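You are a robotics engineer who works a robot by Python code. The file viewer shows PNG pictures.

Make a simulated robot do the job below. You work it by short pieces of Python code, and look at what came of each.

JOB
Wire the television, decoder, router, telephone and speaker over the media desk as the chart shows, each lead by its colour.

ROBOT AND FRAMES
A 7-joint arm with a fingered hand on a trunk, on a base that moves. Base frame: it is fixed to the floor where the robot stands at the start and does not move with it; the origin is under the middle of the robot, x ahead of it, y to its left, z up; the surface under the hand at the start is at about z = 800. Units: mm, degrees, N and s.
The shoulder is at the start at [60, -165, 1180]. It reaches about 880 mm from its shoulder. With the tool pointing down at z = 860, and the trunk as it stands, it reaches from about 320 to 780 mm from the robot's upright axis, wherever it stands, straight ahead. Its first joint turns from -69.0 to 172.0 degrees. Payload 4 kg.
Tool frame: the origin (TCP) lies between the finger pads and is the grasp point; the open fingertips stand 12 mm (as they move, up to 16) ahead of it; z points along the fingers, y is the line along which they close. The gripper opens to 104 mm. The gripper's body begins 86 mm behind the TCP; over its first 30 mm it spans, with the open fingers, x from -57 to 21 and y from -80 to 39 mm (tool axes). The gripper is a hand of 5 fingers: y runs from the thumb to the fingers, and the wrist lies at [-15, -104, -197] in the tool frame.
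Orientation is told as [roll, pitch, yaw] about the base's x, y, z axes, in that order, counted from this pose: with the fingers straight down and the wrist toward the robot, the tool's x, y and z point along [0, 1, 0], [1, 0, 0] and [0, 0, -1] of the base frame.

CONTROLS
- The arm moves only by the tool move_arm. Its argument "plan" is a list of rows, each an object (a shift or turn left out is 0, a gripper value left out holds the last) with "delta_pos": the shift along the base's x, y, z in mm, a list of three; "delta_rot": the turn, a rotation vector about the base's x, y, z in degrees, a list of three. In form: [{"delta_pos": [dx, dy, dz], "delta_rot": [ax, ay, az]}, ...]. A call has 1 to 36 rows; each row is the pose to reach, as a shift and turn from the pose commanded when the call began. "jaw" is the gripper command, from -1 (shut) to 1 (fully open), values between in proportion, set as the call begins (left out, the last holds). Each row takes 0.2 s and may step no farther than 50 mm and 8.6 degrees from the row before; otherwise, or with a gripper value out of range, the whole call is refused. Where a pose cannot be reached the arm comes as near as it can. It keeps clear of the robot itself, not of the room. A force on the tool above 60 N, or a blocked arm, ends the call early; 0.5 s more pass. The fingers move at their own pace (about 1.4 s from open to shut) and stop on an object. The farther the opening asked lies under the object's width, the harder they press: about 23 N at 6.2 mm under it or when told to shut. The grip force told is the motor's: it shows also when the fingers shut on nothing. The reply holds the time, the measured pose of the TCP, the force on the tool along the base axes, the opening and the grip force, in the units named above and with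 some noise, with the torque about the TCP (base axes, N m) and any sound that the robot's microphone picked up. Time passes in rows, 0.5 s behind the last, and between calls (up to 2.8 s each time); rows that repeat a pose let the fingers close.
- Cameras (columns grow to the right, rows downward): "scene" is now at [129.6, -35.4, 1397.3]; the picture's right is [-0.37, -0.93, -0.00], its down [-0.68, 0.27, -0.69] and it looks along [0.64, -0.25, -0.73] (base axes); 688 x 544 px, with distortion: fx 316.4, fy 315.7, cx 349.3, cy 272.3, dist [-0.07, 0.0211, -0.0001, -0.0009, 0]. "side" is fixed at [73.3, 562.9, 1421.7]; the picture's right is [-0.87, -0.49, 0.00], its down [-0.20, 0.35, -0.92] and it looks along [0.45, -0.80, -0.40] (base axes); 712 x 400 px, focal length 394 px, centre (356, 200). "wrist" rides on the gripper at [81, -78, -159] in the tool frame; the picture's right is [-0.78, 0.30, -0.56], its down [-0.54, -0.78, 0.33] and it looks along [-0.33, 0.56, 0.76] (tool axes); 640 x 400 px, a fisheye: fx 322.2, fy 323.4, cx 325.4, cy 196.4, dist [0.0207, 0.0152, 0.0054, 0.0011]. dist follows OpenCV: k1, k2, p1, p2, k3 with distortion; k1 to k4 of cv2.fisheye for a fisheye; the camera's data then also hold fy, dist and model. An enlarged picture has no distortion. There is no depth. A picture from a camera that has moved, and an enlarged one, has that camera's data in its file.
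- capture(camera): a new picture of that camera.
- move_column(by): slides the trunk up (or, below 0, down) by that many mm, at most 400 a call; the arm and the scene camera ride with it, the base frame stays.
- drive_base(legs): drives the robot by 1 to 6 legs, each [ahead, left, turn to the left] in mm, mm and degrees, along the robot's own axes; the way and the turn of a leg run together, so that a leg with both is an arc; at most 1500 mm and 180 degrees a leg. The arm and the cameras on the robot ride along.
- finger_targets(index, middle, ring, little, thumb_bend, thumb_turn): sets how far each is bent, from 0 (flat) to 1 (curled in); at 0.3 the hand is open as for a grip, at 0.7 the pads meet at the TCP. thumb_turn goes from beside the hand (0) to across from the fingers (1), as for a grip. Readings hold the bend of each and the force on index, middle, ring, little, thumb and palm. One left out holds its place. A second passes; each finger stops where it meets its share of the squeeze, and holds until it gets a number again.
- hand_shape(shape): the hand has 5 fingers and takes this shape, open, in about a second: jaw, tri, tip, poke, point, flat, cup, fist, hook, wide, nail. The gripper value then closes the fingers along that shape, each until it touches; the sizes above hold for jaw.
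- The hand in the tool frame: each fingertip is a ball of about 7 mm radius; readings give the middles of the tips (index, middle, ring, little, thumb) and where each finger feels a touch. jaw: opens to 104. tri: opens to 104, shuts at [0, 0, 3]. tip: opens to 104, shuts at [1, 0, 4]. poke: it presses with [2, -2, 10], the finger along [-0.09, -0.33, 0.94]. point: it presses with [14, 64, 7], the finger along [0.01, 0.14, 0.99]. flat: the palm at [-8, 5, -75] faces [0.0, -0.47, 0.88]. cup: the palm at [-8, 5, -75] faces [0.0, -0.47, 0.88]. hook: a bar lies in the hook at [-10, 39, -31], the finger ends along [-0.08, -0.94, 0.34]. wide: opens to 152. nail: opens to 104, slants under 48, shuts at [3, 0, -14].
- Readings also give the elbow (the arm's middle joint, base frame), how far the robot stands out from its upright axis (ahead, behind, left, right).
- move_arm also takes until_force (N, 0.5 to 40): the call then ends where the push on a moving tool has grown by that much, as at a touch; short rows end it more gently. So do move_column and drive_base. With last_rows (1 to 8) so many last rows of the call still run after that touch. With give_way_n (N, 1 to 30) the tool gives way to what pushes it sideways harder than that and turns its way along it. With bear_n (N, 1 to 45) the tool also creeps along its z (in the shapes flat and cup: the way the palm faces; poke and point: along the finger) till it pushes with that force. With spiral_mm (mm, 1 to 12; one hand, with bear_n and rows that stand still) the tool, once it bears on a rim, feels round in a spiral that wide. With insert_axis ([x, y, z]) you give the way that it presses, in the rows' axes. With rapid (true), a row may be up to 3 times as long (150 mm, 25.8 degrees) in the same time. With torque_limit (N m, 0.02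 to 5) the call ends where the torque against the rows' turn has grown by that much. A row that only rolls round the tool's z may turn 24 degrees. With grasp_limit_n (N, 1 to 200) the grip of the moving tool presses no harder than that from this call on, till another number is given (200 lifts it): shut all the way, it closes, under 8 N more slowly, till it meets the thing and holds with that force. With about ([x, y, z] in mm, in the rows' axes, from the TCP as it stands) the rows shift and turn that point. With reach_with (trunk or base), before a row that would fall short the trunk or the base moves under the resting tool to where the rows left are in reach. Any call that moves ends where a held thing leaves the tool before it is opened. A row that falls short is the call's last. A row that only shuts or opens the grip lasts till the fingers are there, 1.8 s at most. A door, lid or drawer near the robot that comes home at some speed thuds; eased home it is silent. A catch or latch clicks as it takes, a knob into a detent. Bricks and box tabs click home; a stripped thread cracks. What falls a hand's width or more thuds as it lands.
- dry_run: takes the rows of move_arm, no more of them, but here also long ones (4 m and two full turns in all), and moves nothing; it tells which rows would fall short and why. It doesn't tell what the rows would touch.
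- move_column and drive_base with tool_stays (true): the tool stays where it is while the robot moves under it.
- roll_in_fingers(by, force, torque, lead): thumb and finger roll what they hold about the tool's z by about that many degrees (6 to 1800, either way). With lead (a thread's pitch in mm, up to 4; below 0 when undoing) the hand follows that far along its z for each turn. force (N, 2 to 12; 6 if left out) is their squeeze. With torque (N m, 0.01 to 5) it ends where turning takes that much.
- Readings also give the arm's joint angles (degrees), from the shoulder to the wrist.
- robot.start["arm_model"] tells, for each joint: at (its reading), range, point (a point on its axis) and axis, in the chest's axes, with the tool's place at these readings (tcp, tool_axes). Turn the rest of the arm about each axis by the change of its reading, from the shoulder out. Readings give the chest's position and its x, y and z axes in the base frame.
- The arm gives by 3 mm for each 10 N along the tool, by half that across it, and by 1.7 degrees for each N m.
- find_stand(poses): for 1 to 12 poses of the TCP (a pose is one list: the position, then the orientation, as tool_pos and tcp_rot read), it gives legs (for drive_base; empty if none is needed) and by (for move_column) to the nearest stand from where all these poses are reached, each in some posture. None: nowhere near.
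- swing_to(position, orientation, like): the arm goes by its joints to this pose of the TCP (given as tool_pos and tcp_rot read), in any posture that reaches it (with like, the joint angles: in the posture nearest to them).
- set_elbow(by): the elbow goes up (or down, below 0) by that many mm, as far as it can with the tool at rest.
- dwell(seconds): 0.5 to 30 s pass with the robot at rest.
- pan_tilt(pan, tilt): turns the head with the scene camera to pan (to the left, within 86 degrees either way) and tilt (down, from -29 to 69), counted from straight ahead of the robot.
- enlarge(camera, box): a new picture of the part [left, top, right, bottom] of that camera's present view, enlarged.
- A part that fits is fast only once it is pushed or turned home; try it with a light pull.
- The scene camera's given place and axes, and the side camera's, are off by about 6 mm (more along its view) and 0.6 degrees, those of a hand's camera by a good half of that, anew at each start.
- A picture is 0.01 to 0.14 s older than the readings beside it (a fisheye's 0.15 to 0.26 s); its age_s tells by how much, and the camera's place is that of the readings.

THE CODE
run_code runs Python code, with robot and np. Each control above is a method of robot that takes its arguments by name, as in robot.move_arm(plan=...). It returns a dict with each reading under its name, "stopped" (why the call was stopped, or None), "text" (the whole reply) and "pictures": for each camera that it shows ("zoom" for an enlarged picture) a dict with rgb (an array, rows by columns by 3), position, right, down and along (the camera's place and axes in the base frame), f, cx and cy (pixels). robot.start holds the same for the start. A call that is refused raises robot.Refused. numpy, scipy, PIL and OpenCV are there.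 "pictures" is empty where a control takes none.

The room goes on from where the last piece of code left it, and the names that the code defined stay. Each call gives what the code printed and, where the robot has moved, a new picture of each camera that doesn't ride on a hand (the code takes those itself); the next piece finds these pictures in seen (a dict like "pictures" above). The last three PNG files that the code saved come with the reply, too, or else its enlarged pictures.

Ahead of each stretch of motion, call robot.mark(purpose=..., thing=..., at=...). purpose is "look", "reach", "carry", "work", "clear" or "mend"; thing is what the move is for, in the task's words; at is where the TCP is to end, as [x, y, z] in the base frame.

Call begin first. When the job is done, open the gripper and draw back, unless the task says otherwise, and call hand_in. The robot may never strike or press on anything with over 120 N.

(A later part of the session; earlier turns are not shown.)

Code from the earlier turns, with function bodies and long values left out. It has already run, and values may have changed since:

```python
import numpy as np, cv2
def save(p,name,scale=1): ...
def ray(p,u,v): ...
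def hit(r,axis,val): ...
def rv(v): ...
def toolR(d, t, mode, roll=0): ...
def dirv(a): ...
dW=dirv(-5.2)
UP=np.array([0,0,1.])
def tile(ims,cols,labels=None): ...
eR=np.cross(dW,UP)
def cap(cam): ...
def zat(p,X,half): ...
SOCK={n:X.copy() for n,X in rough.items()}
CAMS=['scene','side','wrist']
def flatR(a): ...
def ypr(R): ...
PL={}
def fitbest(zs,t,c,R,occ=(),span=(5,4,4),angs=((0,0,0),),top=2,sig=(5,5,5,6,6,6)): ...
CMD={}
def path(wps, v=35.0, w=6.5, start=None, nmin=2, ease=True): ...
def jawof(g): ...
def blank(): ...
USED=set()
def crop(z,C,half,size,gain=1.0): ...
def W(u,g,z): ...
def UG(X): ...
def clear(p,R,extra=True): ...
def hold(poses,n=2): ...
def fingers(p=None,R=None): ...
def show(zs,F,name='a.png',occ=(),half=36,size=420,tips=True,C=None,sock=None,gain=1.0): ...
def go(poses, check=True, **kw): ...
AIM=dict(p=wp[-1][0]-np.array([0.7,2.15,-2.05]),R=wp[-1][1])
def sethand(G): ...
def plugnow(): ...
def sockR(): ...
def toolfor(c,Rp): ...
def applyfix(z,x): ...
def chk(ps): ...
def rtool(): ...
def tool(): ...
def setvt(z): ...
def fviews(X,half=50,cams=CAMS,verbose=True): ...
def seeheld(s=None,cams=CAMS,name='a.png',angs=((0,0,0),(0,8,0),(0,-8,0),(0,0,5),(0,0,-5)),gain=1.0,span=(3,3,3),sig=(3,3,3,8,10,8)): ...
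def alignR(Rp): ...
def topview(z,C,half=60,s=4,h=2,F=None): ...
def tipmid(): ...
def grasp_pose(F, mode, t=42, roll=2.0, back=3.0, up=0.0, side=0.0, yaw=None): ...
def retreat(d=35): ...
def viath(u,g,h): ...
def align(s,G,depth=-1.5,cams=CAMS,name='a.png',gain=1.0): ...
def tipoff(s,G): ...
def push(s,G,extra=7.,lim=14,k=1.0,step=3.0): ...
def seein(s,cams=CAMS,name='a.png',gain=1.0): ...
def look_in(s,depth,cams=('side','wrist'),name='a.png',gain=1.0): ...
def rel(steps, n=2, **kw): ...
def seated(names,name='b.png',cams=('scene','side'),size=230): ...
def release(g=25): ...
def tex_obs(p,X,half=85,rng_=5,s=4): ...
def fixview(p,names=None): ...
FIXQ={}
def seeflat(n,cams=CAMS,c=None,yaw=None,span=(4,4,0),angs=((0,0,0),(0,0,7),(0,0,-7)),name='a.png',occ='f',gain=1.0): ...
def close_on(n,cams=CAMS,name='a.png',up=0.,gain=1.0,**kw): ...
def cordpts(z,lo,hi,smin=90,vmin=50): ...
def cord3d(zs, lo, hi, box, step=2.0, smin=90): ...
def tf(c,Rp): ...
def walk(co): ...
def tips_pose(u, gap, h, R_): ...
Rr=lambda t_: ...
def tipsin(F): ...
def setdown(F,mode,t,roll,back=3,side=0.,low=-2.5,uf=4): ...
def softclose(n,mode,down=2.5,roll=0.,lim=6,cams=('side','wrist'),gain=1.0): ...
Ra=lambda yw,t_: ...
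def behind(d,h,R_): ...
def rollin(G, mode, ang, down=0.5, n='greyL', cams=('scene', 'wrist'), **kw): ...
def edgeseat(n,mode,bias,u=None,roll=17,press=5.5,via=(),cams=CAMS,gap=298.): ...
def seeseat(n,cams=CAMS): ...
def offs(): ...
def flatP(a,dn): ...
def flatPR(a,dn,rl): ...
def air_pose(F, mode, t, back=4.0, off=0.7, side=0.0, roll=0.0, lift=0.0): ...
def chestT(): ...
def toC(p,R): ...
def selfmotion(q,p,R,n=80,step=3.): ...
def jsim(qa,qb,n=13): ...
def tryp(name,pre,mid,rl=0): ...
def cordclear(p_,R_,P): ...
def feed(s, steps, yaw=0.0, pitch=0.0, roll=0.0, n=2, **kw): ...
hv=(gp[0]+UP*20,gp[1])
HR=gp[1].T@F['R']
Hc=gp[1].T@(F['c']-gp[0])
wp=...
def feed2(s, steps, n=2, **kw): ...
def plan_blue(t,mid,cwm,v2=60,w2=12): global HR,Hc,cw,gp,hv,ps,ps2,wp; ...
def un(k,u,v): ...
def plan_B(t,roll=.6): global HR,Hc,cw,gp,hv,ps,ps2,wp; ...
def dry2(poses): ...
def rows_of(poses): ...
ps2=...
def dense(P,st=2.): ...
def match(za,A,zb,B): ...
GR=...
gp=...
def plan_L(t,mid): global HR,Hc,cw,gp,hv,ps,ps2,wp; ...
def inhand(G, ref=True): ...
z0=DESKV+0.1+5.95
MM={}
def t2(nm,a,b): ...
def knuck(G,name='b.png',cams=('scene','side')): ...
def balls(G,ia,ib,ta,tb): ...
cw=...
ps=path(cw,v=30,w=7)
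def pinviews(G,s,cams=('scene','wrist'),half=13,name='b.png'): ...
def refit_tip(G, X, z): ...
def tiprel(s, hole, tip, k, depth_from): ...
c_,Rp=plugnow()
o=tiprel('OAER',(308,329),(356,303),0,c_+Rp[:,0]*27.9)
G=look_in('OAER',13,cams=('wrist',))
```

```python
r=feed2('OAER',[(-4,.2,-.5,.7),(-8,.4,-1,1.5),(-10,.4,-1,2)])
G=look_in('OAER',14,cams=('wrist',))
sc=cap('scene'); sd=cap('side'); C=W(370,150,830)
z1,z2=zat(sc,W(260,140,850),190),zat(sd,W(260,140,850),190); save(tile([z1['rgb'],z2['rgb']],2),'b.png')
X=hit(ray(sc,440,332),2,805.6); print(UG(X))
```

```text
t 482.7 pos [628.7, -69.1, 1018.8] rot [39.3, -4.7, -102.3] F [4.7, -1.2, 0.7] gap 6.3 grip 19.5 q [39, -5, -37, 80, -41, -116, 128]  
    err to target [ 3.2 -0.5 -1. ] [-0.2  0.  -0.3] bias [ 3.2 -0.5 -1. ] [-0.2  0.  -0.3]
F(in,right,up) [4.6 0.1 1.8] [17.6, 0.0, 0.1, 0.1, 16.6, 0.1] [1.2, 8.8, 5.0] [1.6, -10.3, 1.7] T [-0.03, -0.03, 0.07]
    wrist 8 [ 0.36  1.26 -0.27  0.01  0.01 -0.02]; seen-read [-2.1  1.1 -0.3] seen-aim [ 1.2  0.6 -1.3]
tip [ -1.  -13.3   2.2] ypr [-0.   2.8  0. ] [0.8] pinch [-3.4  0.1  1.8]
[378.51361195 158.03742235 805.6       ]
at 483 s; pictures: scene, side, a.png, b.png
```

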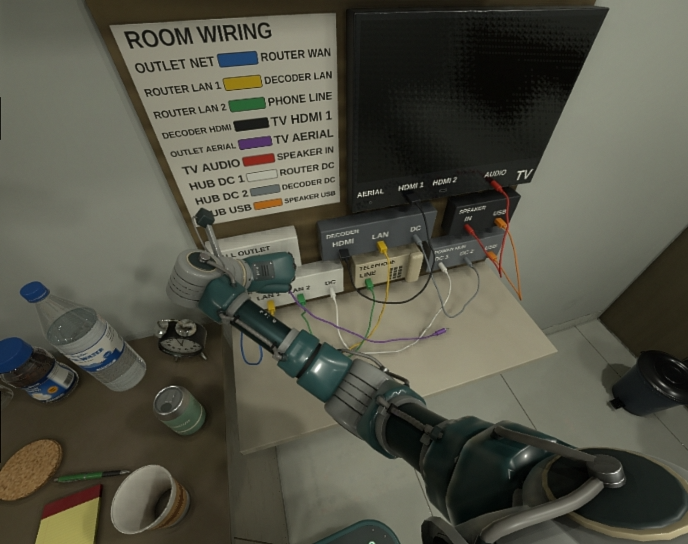

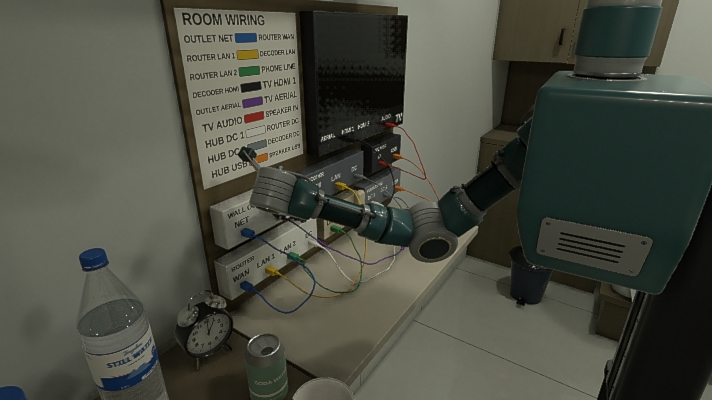

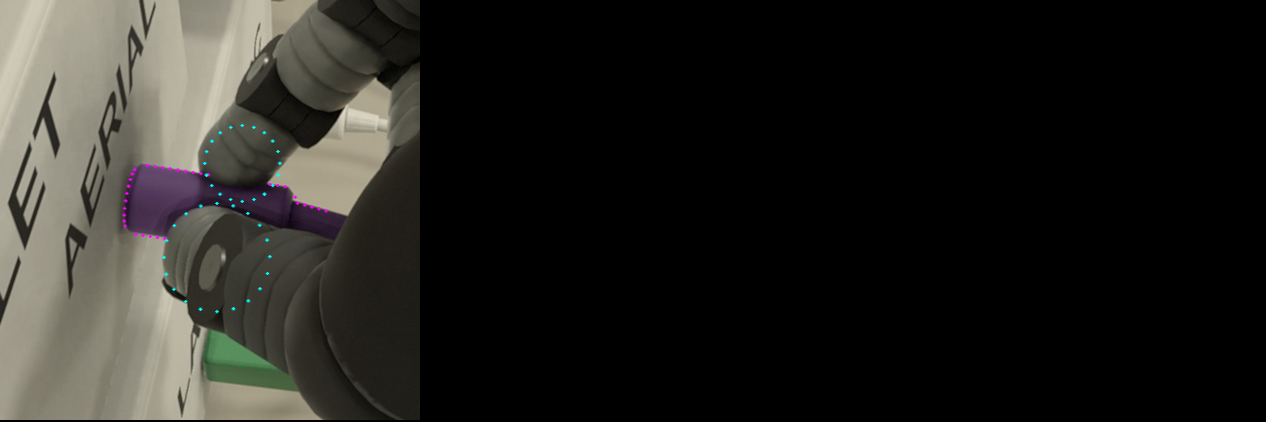

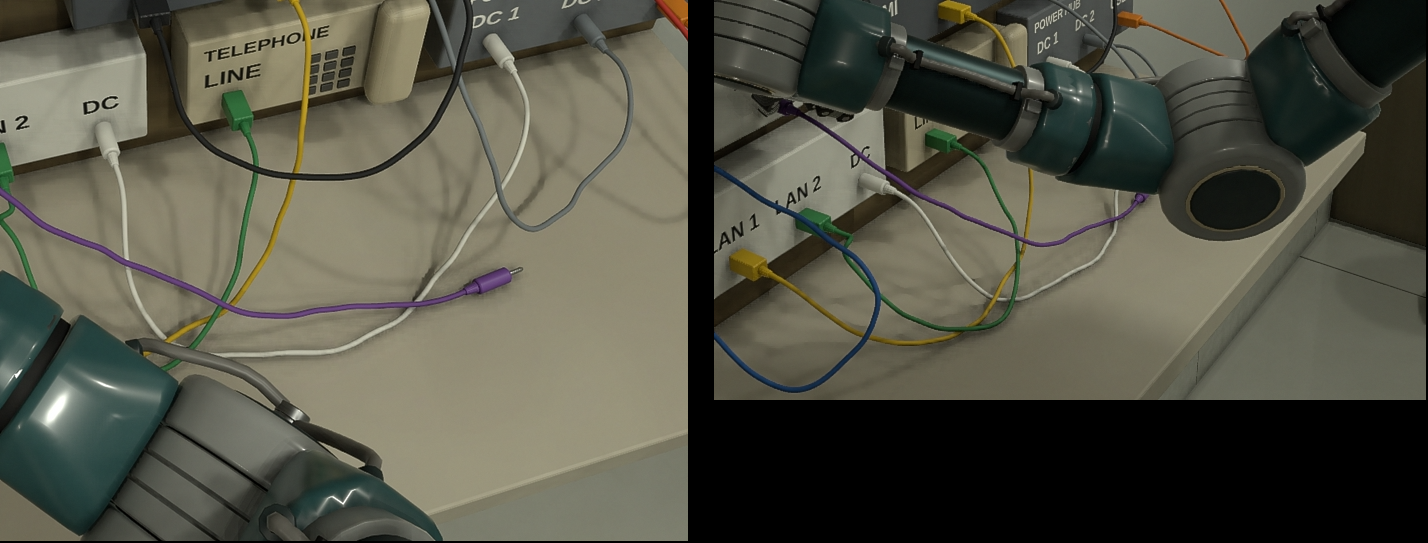

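```python
USED.add('OAER')
C=W(380,157,808); zs=fviews(C,45,('scene','side'))
ims=[]
for k,z in enumerate(zs):
    im,M=crop(z,C,45,640,1.1); MM['now',k]=(z,M); ims.append(im)
save(tile(ims,2),'b.png')
F=fitbest(zs[:1],'jack',W(379,157,806),flatR(-88),(),span=(6,6,0),angs=((0,0,0),(0,0,6),(0,0,-6)),top=3,sig=(5,5,.2,1,1,8)); print(UG(F['c']).round(1),ypr(F['R']).round(1),F['q'])
show(zs,F,'a.png',tips=False)
```

```text
scene 40 [ 0.03  0.04  0.1  -0.01 -0.   -0.01];    side 47 [ 0.14 -0.08  0.34  0.    0.01  0.  ]; seen-read [-2.1  1.1 -0.3] seen-aim [ 1.2  0.6 -1.3]
[379.4 157.9 806. ] [-87.7  -1.    0. ] [0.84]
at 483 s; pictures: b.png, a.png
```

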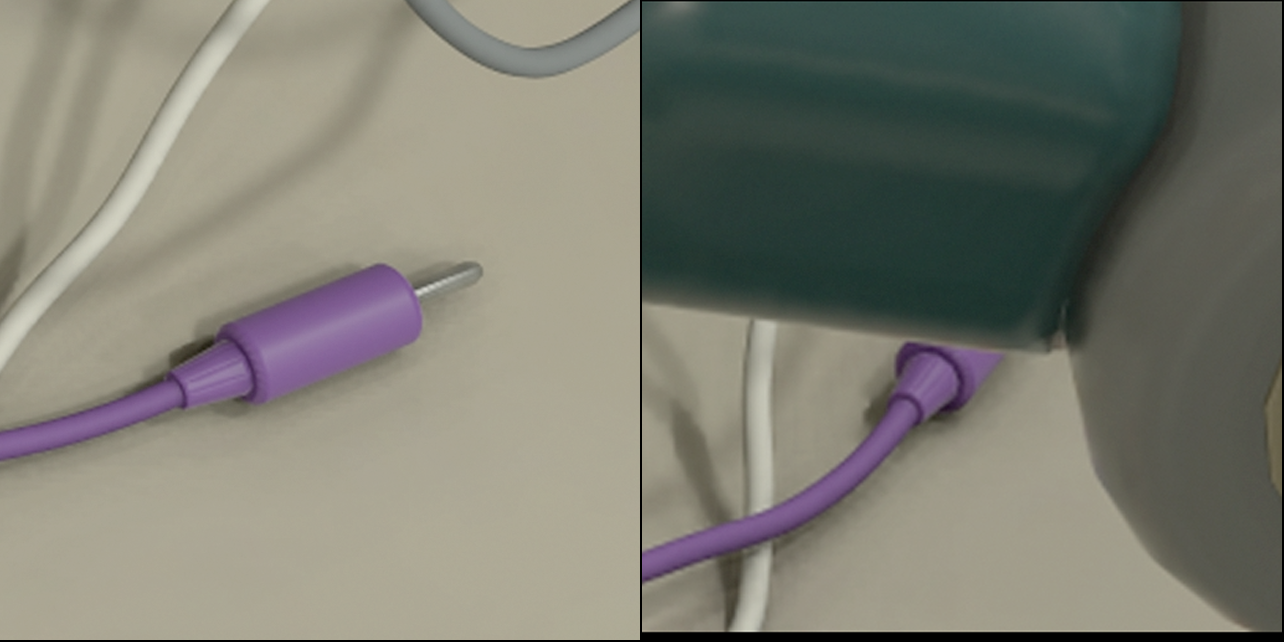

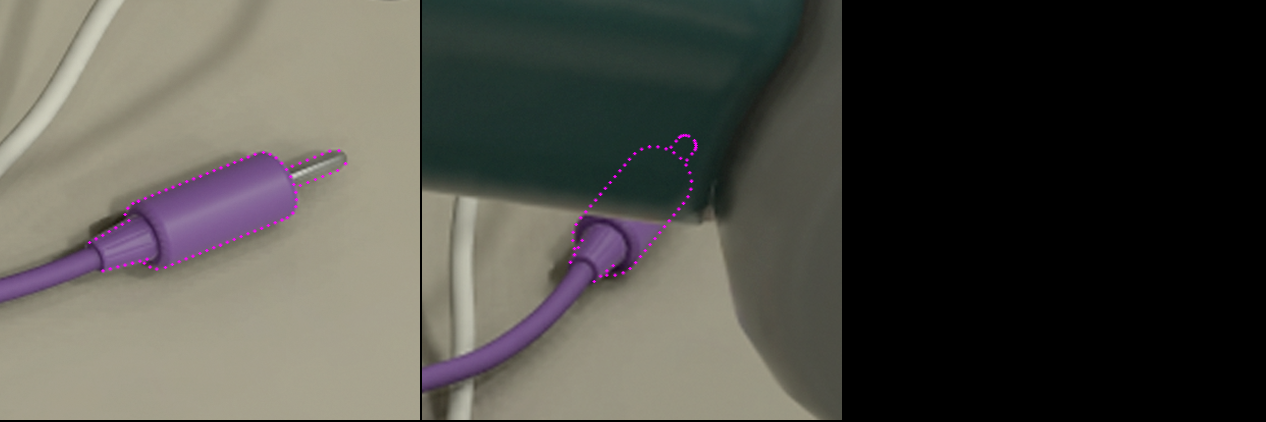

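```python
PL['purpleR']=F; F['c'][2]=805.6; F['R']=flatR(-87.7); CMD.update(AIM)
def plan_R(t,mid):
    global HR,Hc,gp,hv,wp,ps,cw,ps2
    gp=grasp_pose(F,'B',t=t,back=3,up=0,roll=-2); hv=(gp[0]+UP*17-eR*4-dW*3,gp[1]); a=ypr(F['R'])[0]
    p_,R_=AIM['p']+dW*2,AIM['R']
    wp=[(p_+(UP*.75-dW*.66)*42,R_)]+mid+[(W(345,205,862),toolR(dirv(a-4),t-4,'B')),hv]
    ps=path(wp,v=36,w=7.5,start=(p_,R_)); chk(ps[2:]); print('grey',min(cordclear(a_,b_,GR)[0] for a_,b_ in ps[2:]+[gp]),clear(*gp),dry2(ps))
    HR=gp[1].T@F['R']; Hc=gp[1].T@(F['c']-gp[0])
    cw=[tf(W(345,215,810),flatR(-92)),tf(W(290,296,805),flatPR(-97,0,9)),tf(W(280,265,870),flatR(-88)),tf(W(245,185,1050),flatR(-45)),tf(SOCK['TAER']-dW*55,sockR()),tf(SOCK['TAER']-dW*14,sockR())]
    ps2=path(cw,v=40,w=10,start=gp,ease=False); chk(ps2); print(len(ps2),dry2(ps[1::2]+[gp]+ps2+[(ps2[-1][0],rv(UP*5)@ps2[-1][1])]))
for t in (44,48):
    plan_R(t,[(W(170,215,1010),rv(UP*-50)@toolR(dirv(-90),0,'B'))])
blank()
```

```text
rows 20 min clearance (61.1, 'plugOAER') desk 28.0
grey -3.1 (97.9, 'handset', 11.0) OK
rows 17 min clearance (16.3, 'tv') desk 6.7
17 OK
rows 21 min clearance (59.0, 'plugOAER') desk 27.1
grey 1.1 (98.7, 'handset', 10.1) OK
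rows 17 min clearance (19.5, 'tv') desk 5.9
17 OK
at 483 s; pictures: scene, side, z.png
```

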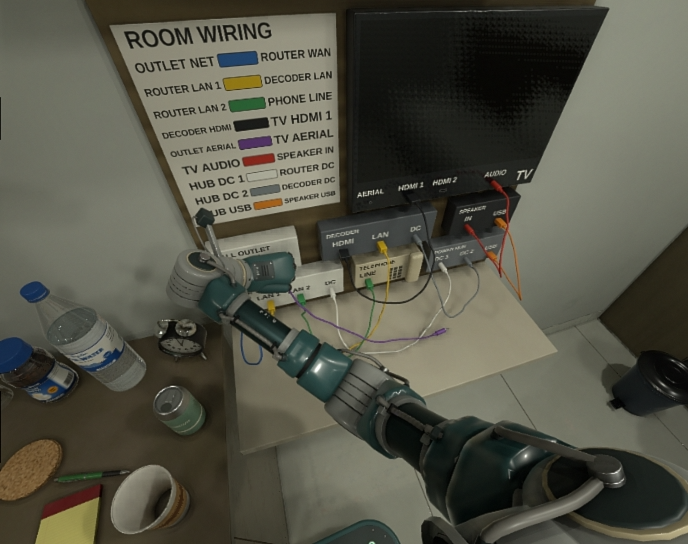

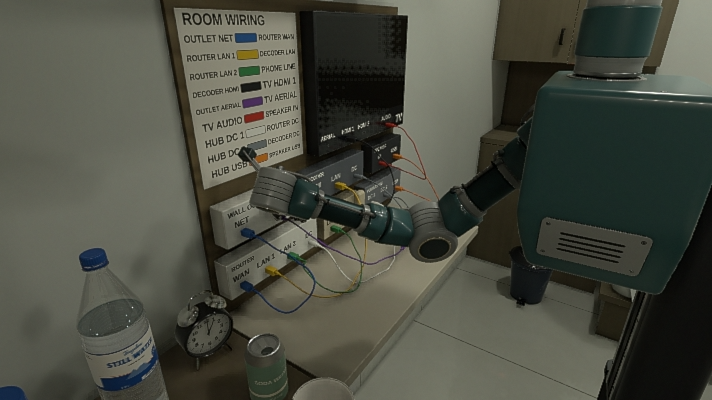

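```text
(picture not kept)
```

```python
BK,e=match(sc,[(345,265),(352,285),(372,300),(395,304),(418,293),(430,265),(430,230),(420,205)],sd,[(322,198),(338,210),(355,214),(375,208),(388,190),(388,160),(375,140),(360,135)])
print(BK[::2].round().astype(int).tolist(),e.max().round(1))
def plan_R(t):
    global gp,hv,wp,ps
    gp=grasp_pose(F,'B',t=t,back=3,up=0,roll=-2); hv=(gp[0]+UP*15-eR*5-dW*3,gp[1]); a=ypr(F['R'])[0]
    p_,R_=AIM['p'],AIM['R']
    wp=[(p_+(UP*.75-dW*.66)*42,R_),(W(160,235,1010),rv(UP*-50)@toolR(dirv(-90),0,'B')),(W(335,220,858),toolR(dirv(a-4),t-3,'B')),hv]
    ps=path(wp,v=36,w=7.5,start=(p_,R_)); chk(ps[2:]); print('grey',min(cordclear(a_,b_,GR)[0] for a_,b_ in ps[2:]+[gp]),'black',min(cordclear(a_,b_,BK)[0] for a_,b_ in ps[2:]+[gp]),dry2(ps))
robot.mark(purpose='clear',thing='purple lead, plug in outlet AERIAL',at=retreat(42)[0].round().tolist())
CMD.update(AIM); go([(AIM['p']+dW*2.5,AIM['R'])]*2,jaw=jawof(21),grasp_limit_n=200,check=False)
plan_R(48)
if min(cordclear(a_,b_,BK)[0] for a_,b_ in ps[2:]+[gp])>-3:
    robot.mark(purpose='reach',thing='purple lead, other plug',at=gp[0].round().tolist())
    r=go(hold(ps,2)); F=seeflat('purpleR'); seated(['OAER'])
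else: blank()
```

```text
[[155, 41, 1006], [155, 89, 994], [175, 130, 990], [199, 174, 1017], [238, 174, 1017], [295, 138, 990], [311, 133, 1036], [298, 137, 1099], [302, 117, 1131], [303, 79, 1150]] 6.8
t 484.3 pos [628.8, -70.0, 1020.4] rot [39.2, -4.6, -102.2] F [0.4, 0.4, -0.4] gap 19.7 grip 0.0 q [39, -6, -37, 80, -41, -115, 128]  
    err to target [ 0.9 -1.2  0.6] [-0.   0.1 -0.2] bias [ 0.9 -1.2  0.6] [-0.   0.1 -0.2]
rows 21 min clearance (61.4, 'plugOAER') desk 25.1
grey 7.2 black -4.3 OK
at 484 s; pictures: scene, side, z.png
```

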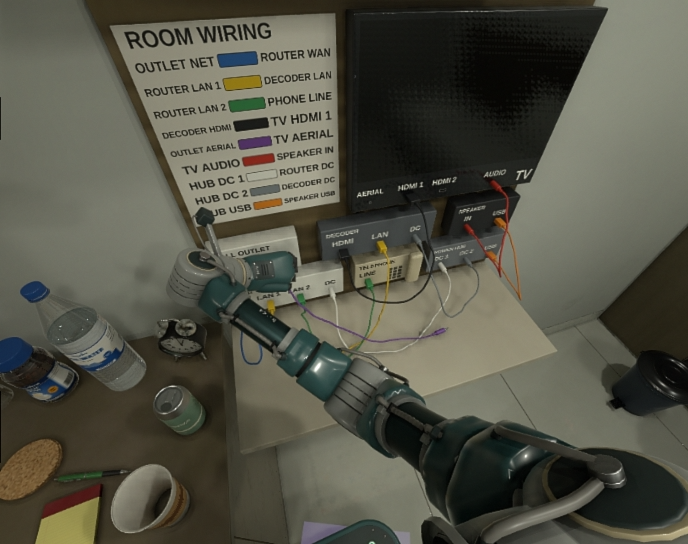

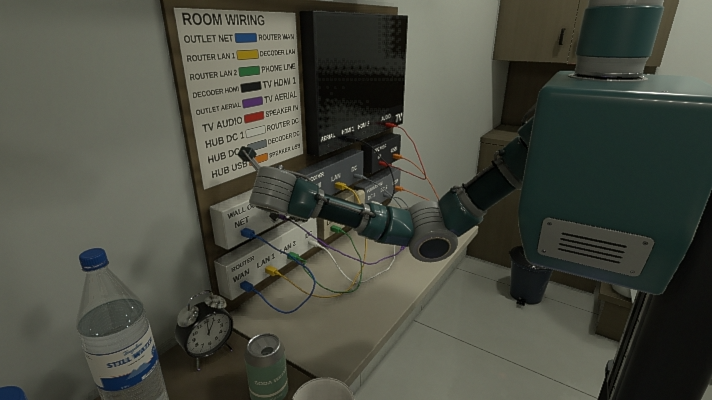

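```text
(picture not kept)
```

```python
a=ypr(F['R'])[0]; p_,R_=AIM['p'],AIM['R']
wp=[(p_+(UP*.75-dW*.66)*42,R_),(W(135,245,1005),rv(UP*-58)@toolR(dirv(-90),-5,'B')),(W(330,232,856),toolR(dirv(a-4),45,'B')),hv]
ps=path(wp,v=36,w=7.5); chk(ps[2:]); cb=min(cordclear(a_,b_,BK)[0] for a_,b_ in ps[2:]+[gp]); print('grey',min(cordclear(a_,b_,GR)[0] for a_,b_ in ps[2:]+[gp]),'black',cb,dry2(ps))
if cb>0:
    robot.mark(purpose='reach',thing='purple lead, other plug',at=gp[0].round().tolist())
    r=go(hold(ps,2)); F=seeflat('purpleR'); seated(['OAER'])
else: blank()
```

```text
rows 22 min clearance (60.0, 'plugOAER') desk 25.1
grey 7.9 black 11.7 would fall short: row 4, 5, 6 (row 4: the arm would meet the robot's body; short by 10.0 mm and 2.0 degrees; another pos
dry: 26 would fall short: row 4, 5, 6 (row 4: the arm would meet the robot's body; short by 10.0 mm and 2.0 degrees; another posture of the arm reaches the last pose; with reach_with the robot looks for a place from which the rows are in reach)
Traceback (most recent call last):
  File "code285", line 6, in <module>
    r=go(hold(ps,2)); F=seeflat('purpleR'); seated(['OAER'])
RuntimeError: would fall short
at 484 s; pictures: scene, side
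```

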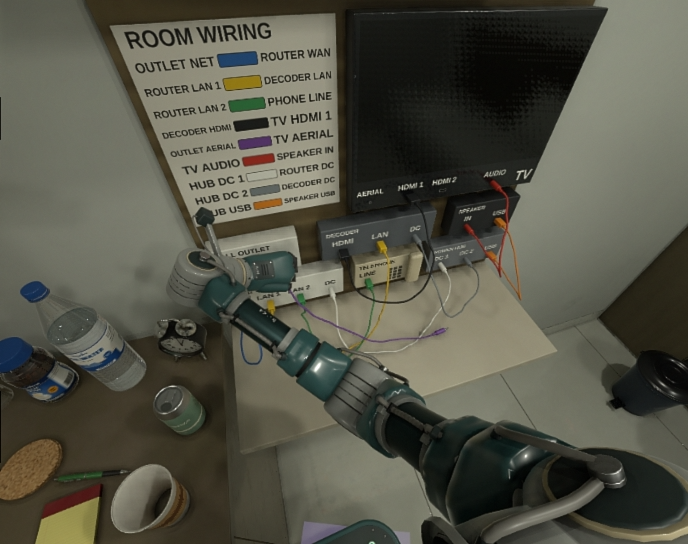

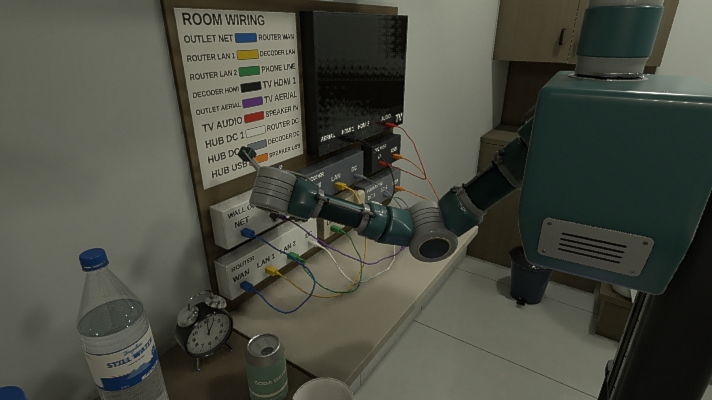

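```python
best=None
for mid in ([(W(135,235,1005),rv(UP*-42)@toolR(dirv(-90),0,'B'))],[(W(90,160,1040),rv(UP*-60)@toolR(dirv(-90),-10,'B')),(W(190,255,980),rv(UP*-35)@toolR(dirv(-90),15,'B'))],[(W(145,240,1000),rv(UP*-45)@toolR(dirv(-90),5,'B'))]):
    wp=[(p_+(UP*.75-dW*.66)*42,rv(UP*4)@R_)]+mid+[(W(330,232,856),toolR(dirv(a-4),45,'B')),hv]
    ps=path(wp,v=36,w=7.5); cb=min(cordclear(a_,b_,BK)[0] for a_,b_ in ps[2:]+[gp]); d_=dry2(ps+[gp]+ps2[1::2]); print(len(ps),cb,d_)
    if best is None and cb>2 and d_=='OK': best=ps
if best:
    ps=best; chk(ps[2:]); robot.mark(purpose='reach',thing='purple lead, other plug',at=gp[0].round().tolist())
    r=go(hold(ps,2)); F=seeflat('purpleR'); seated(['OAER'])
else: blank()
```

```text
23 9.3 OK
23 19.8 OK
23 9.7 OK
rows 21 min clearance (63.3, 'plugOAER') desk 25.1
t 489.5 pos [460.4, -407.5, 828.2] rot [-48.1, -1.9, 2.4] F [-0.2, -0.8, -0.7] gap 19.7 grip 0.1 q [-9, 34, -11, 102, -26, -60, 16]  
    err to target [1.9 0.9 1.6] [-0.1  0.1  0.1] bias [1.9 0.9 1.6] [-0.1  0.1  0.1]
    scene 41 [ 0.03  0.    0.15 -0.01  0.   -0.01];    side 34 [ 0.02 -0.08  0.21  0.    0.01 -0.02];    wrist 6 [-0.19 -0.7  -0.86  0.03 -0.   -0.  ]; seen-read [0.1 0.8 0.1] seen-aim [2.  1.7 1.7]
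purpleR u,gap,z [379.6 157.4 805.7] ypr [-87.9  -1.2  -0. ] desk 799.7 [0.89, 0.72, 0.89] sd [0.27 0.1  0.09 0.01 0.46 0.36]
   tips in plug frame [array([-10.4,  16.5,  20.5]), array([-10.3, -17.7,  20.1])] clear (95.7, 'handset', 26.9)
OAER body off face 0.3 [-0.1  1.3  0. ] [0.95, 0.9]
at 490 s; pictures: scene, side, a.png, b.png
```

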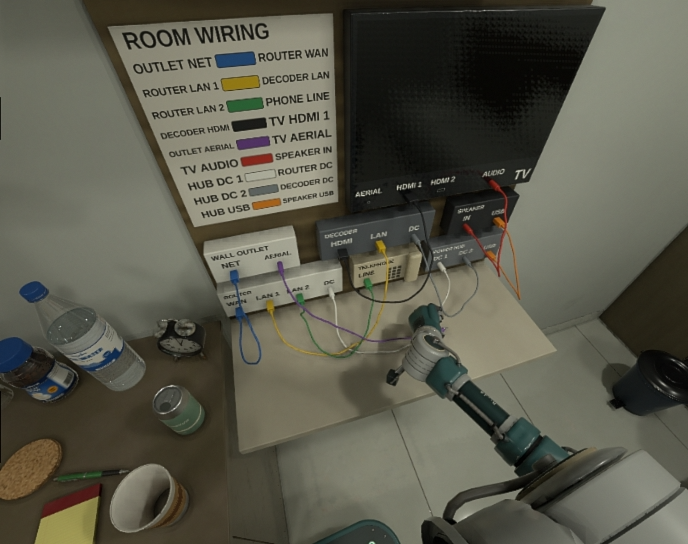

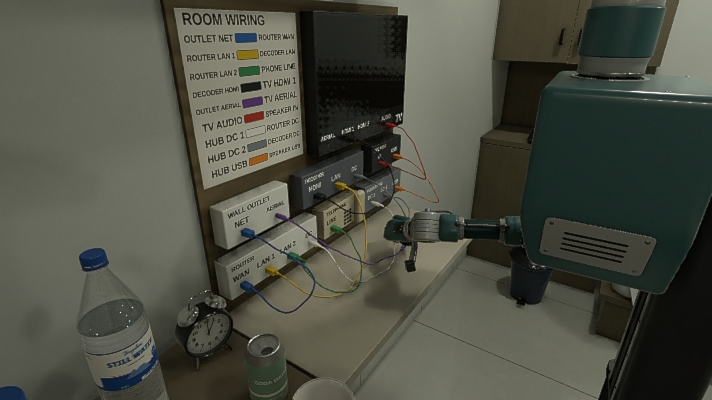

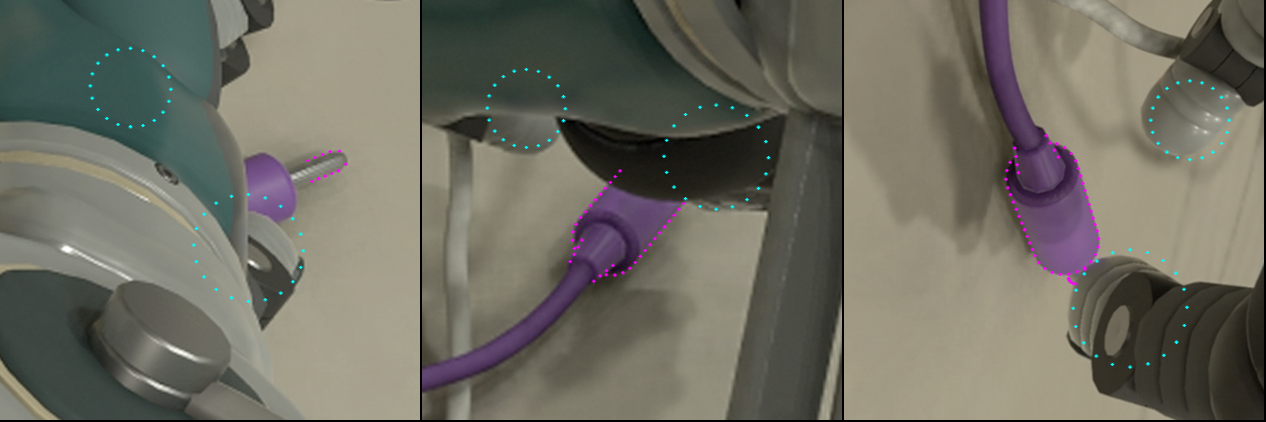

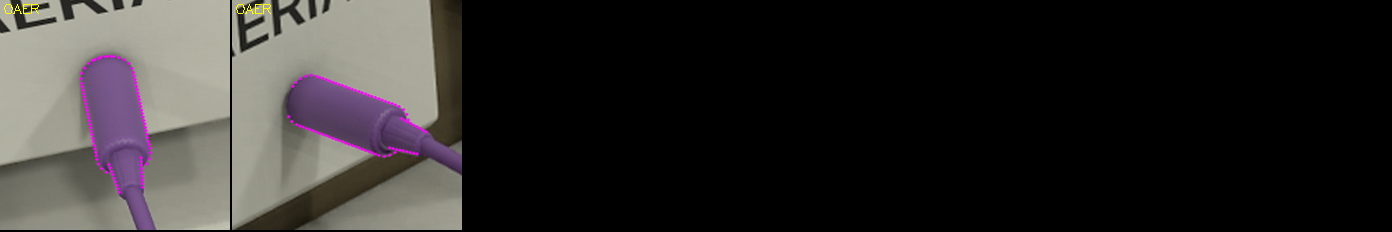

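```python
r=setdown(F,'B',48,-2.5,back=2.5,low=-1.8,uf=3.5)
F=seeflat('purpleR'); tipsin(F)
```

```text
t 492.1 pos [460.4, -415.9, 812.2] rot [-48.2, -2.3, 1.9] F [0.9, 0.3, 3.7] gap 18.4 grip 0.0 q [-9, 33, -11, 98, -28, -57, 18] STOP stopped in row 10: the force on the tool changed by as much as was asked; the commanded pose now lies on the row's line, as far along as the tool got
    err to target [-1.3 -1.6  2.2] [-0.2  0.2 -0.2] bias [0. 0. 0.] [0. 0. 0.]
[0.1, 0.1, 0.0, 0.0, 2.3, 0.1]
    scene 41 [ 0.02 -0.01  0.11 -0.01  0.   -0.01];    side 34 [ 0.02 -0.08  0.21  0.    0.01 -0.02];    wrist 3 [ 0.85  0.16 -0.95  0.    0.05  0.01]; seen-read [-0.5  1.6 -0.7] seen-aim [-0.5  1.6 -0.7]
purpleR u,gap,z [379.1 156.8 805.5] ypr [-87.4  -0.9   0. ] desk 799.5 [0.36, 0.58, 0.84] sd [0.33 0.14 0.09 0.01 0.44 0.4 ]
   tips in plug frame [array([-1.9, 15.1,  4.2]), array([ -1.5, -19.2,   3.3])] clear (99.8, 'handset', 9.8)
tips in plug frame [array([-1.9, 15.1,  4.2]), array([ -1.5, -19.2,   3.3])] forces [0.1, 0.1, 0.0, 0.0, 2.3, 0.1] F [0.9, 0.3, 3.7] [0.12, 0.38, 0.21] touch-centre [None, array([ 3.4, -3.1, -8.5])]
at 492 s; pictures: scene, side, a.png
```

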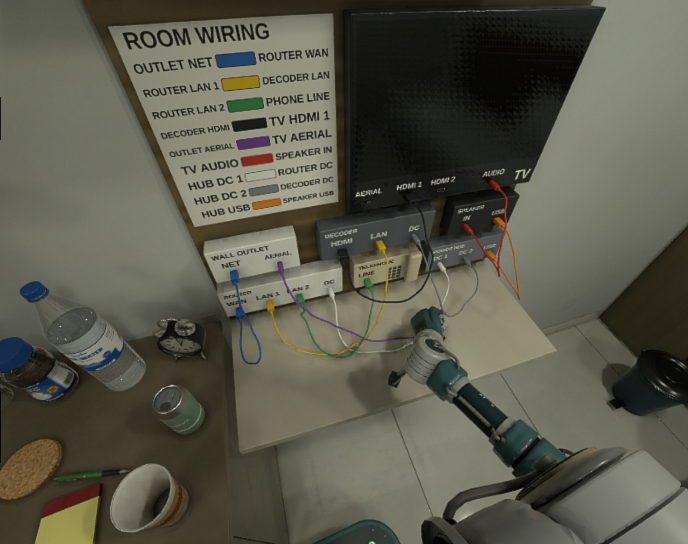

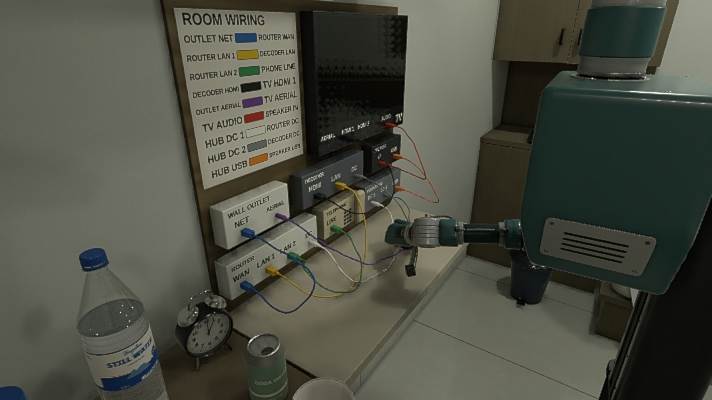

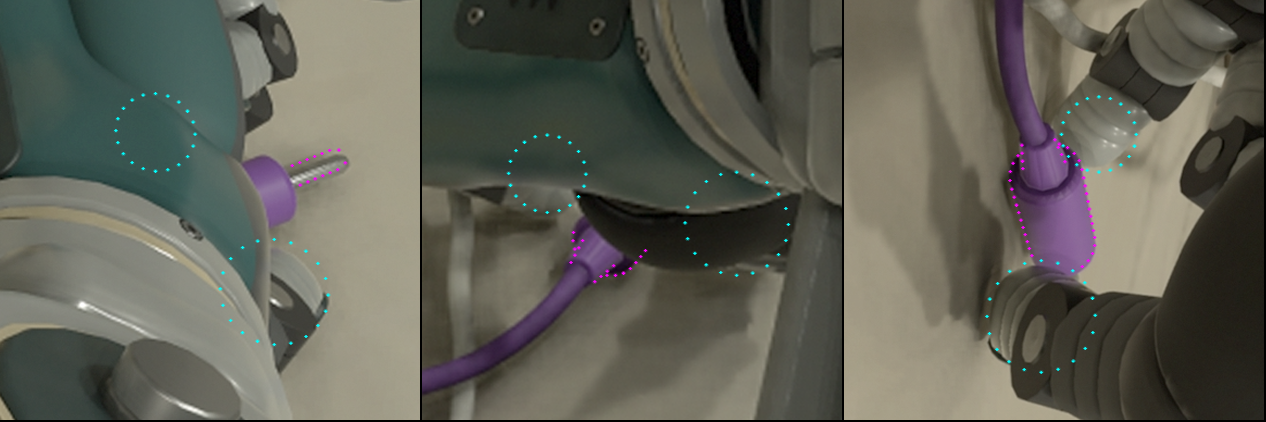

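```python
G=softclose('purpleR','B',down=0.7,roll=2,lim=4,cams=CAMS); offs()
```

```text
t 493.6 pos [460.4, -416.0, 812.2] rot [-48.1, -0.8, 1.9] F [1.2, 0.5, 5.2] gap 0.0 grip 4.2 q [-8, 33, -11, 98, -26, -58, 16]  
    err to target [-0.1 -0.1  0.7] [ 0.1 -0.5 -0. ] bias [-0.1 -0.1  0.7] [ 0.1 -0.5 -0. ]
    scene 41 [ 0.01  0.02  0.08 -0.01  0.01 -0.01];    side 34 [ 0.02 -0.08  0.21  0.    0.01 -0.02];    wrist 3 [ 1.05 -0.47 -1.49  0.02  0.07 -0.01]; seen-read [-0.5  1.6  0. ] seen-aim [-0.5  1.5  0.7]
purpleR u,gap,z [379.3 159.  805.8] ypr [-91.8  -1.4  -0.1] desk 799.8 [0.93, 0.59, 0.9] sd [0.24 0.15 0.14 0.01 0.54 0.38]
tips in plug frame [array([-1.7, 10.4,  2.5]), array([ -0.3, -11. ,   4.5])] forces [9.1, 0.0, 0.0, 0.0, 5.4, 0.0] F [1.2, 0.5, 5.2] [1.07, 0.68, 4.39] touch-centre [array([ 1.6, -1.3, -2.9]), array([ 0.3,  5.9, -1.6])]
axis beyond nominal pinch 3.60 along 1.7 tip distance 21.5
at 494 s; pictures: scene, side, a.png
```

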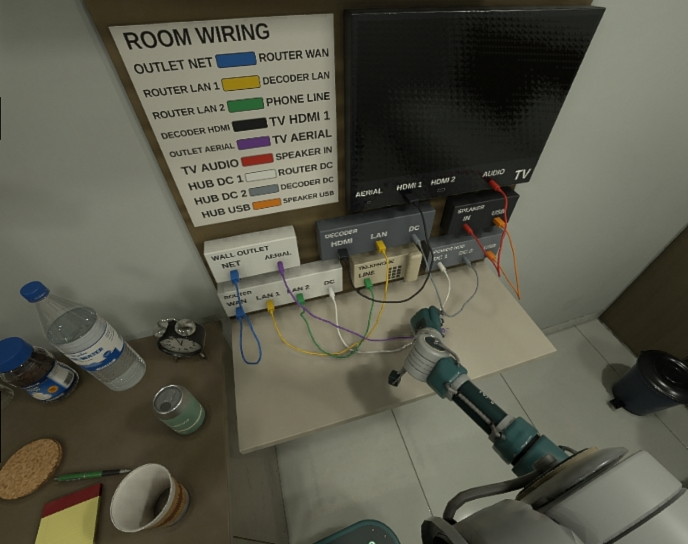

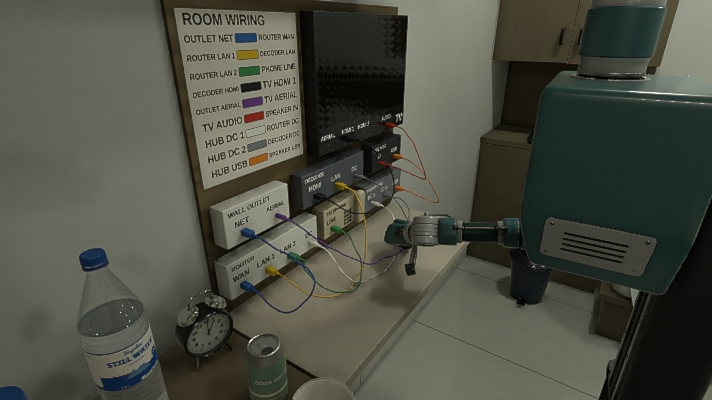

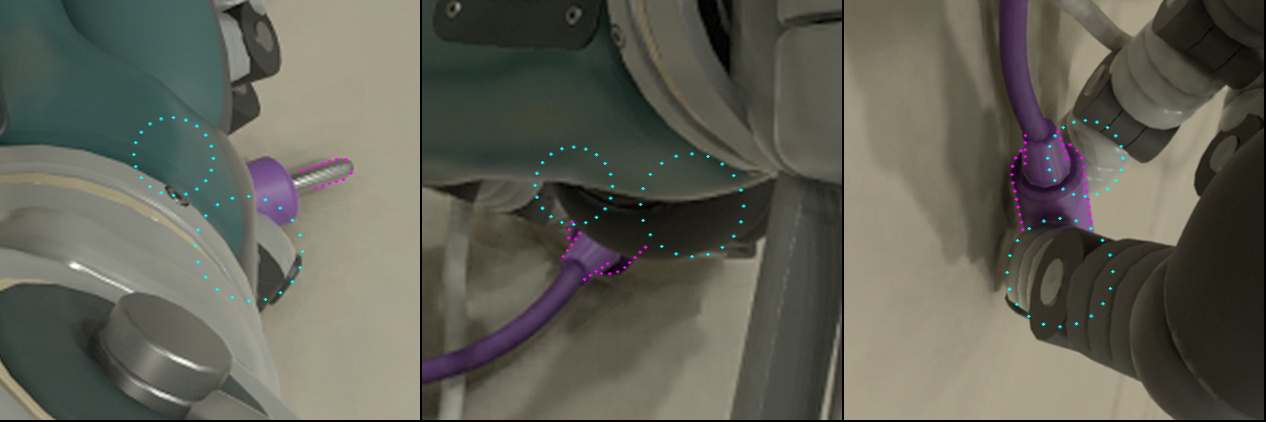

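```python
c_,Rp=plugnow(); CMD.update(p=AIM['p']+np.array([-0.2,1.2,-0.9]),R=AIM['R']); r0=ypr(Rp)[2]
cw=[toolfor(c_+UP*3-dW*1,Rp),toolfor(W(345,215,z0+4.5),flatPR(-94,0,r0+1)),toolfor(W(292,287,z0+4.5),flatPR(-97,0,r0+8)),toolfor(W(288,295,z0+2),flatPR(-97,0,r0+11.5))]
ps=path(cw,v=22,w=5); print([clear(*p)[2] for p in ps])
robot.mark(purpose='carry',thing='purple lead, plug to the desk edge to grip it at its middle',at=cw[-1][0].round().tolist())
r=go(hold(ps,2))
c_,Rp=plugnow(); zs=fviews(c_,50,CAMS); c_,Rp=plugnow(); G=fitbest(zs,'jack',c_,Rp,fingers(),span=(3,3,3),angs=((0,0,0),(0,0,5),(0,0,-5),(0,5,0)),top=3,sig=(2,2,2,2,4,4)); show(zs,G,'a.png',fingers())
print(UG(G['c']).round(1),ypr(G['R']).round(1),G['q'],FIXQ); tipsin(G); sethand(G); offs()
```

```text
[14.0, 14.6, 14.8, 14.8, 14.4, 13.7, 12.8, 11.5, 8.4, 6.5]
t 496.6 pos [330.2, -313.2, 812.6] rot [-50.2, -12.5, -3.2] F [0.1, 0.6, -0.5] gap 1.1 grip 3.3 q [-29, 21, -17, 113, -62, -65, 39]  
    err to target [-0.9 -1.3 -1.3] [ 0.1 -0.2 -0.1] bias [-1.1 -0.1 -2.2] [ 0.1 -0.2 -0.1]
    scene 47 [-0.07  0.09  0.05 -0.    0.01 -0.01];    side 40 [ 0.07 -0.14  0.25  0.    0.01 -0.02];    wrist 9 [ 2.58 -0.04 -3.92 -0.03  0.04  0.1 ]; seen-read [-0.8  3.   1.6] seen-aim [-1.9  3.  -0.5]
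[287.3 297.6 807.4] [-95.3   0.9  11.8] [1.0, 0.83] {'side': 0.21, 'sidesd': [0.07, 0.07, 0.17], 'wrist': 0.28, 'wristsd': [0.44, 0.53, 0.38], 'scene': 0.25, 'scenesd': [0.07, 0.04, 0.13]}
tips in plug frame [array([-1.7, 11. ,  2.7]), array([ -1.1, -10.8,   4.8])] forces [5.1, 0.0, 0.0, 0.0, 5.1, 0.0] F [0.1, 0.6, -0.5] [-0.06, -0.06, 0.09] touch-centre [array([-0.8, -5.8, -0.3]), array([-0.5,  5.2, -2.1])]
axis beyond nominal pinch 3.90 along 2.6 tip distance 21.9
at 497 s; pictures: scene, side, a.png
```

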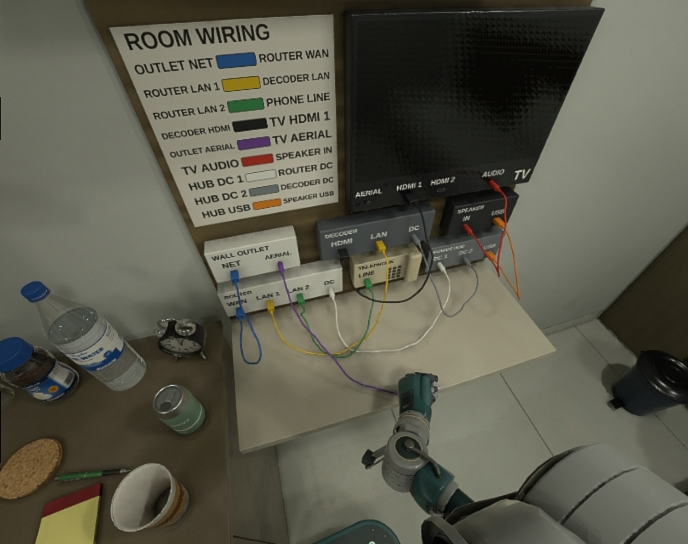

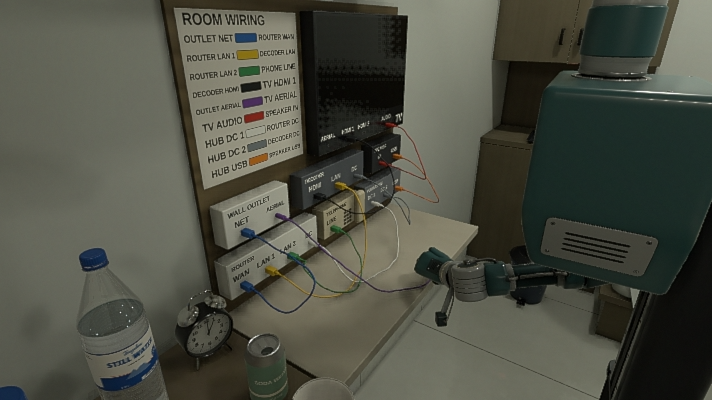

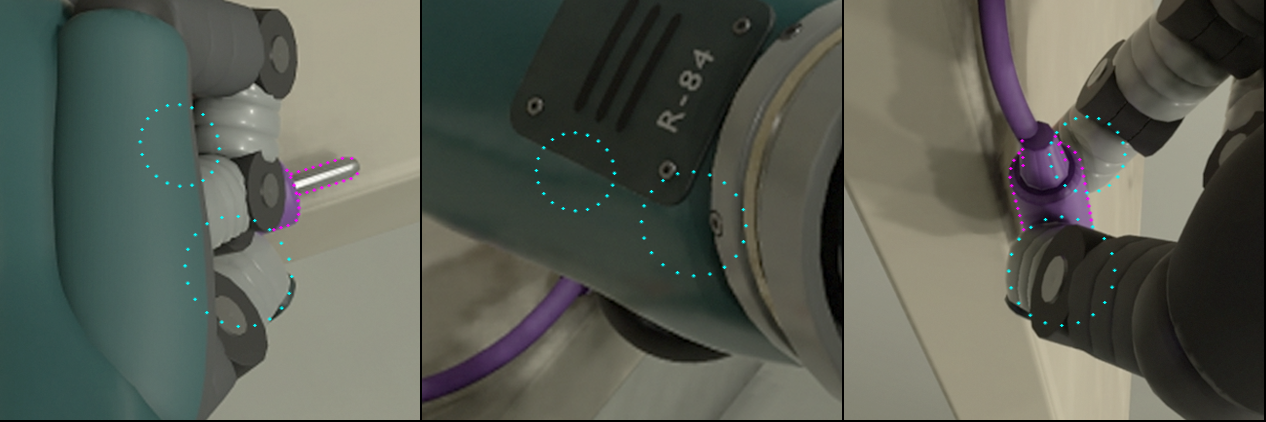

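```python
code='''
def seeR(G,span=(2,2,2),sig=(2,2,2,2,4,4),cams=('scene','wrist'),flat=False):
    c_=G['c'].copy()
    if flat: c_[2]=805.65; span=(span[0],span[1],0); sig=(sig[0],sig[1],.15)+tuple(sig[3:])
    zs=fviews(c_,50,cams); H=fitbest(zs,'jack',c_,G['R'],fingers(),span=span,angs=((0,0,0),(0,0,5),(0,0,-5)),top=3,sig=sig); H['zs']=zs; show(zs,H,'a.png',fingers(),half=26,size=560)
    print('plug',UG(H['c']).round(1),ypr(H['R']).round(1),H['q'],FIXQ['wristsd']); tipsin(H); return H
'''
open('lib35.py','w').write(code); exec(code)
CMD.update(AIM); go([(AIM['p']+dW*2.5-UP*0.6,AIM['R'])]+[(AIM['p']+dW*2.5-UP*1.8,AIM['R'])]*2,check=False)
G['c']=G['c']+dW*2-UP*1.7; G=seeR(G); sethand(G); offs()
```

```text
t 497.3 pos [333.8, -313.0, 812.8] rot [-50.2, -12.5, -3.2] F [-1.1, 0.4, 0.0] gap 1.1 grip 2.8 q [-29, 21, -17, 112, -62, -65, 39]  
    err to target [ 0.   0.3 -0.2] [ 0.1 -0.2 -0.1] bias [ 0.   0.3 -0.2] [ 0.1 -0.2 -0.1]
    scene 47 [-0.05  0.03  0.21 -0.    0.   -0.01];    wrist 34 [ 1.01  0.91 -2.21 -0.02  0.1   0.06]; seen-read [-0.2  1.4  0.2] seen-aim [-0.2  1.8  0.1]
plug [287.3 293.6 806.3] [-94.    0.7  11.8] [0.98, 0.91] [0.19, 0.21, 0.23]
tips in plug frame [array([-0.4, 11.2,  2.6]), array([ -0.3, -10.6,   4.6])] forces [5.0, 0.0, 0.1, 0.0, 5.1, 0.0] F [-1.1, 0.4, 0.0] [-0.06, -0.06, 0.09] touch-centre [array([-0.3, -4.9, -0. ]), array([ 0.2,  6. , -2. ])]
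axis beyond nominal pinch 3.71 along 1.5 tip distance 21.9
at 497 s; pictures: scene, side, a.png
```

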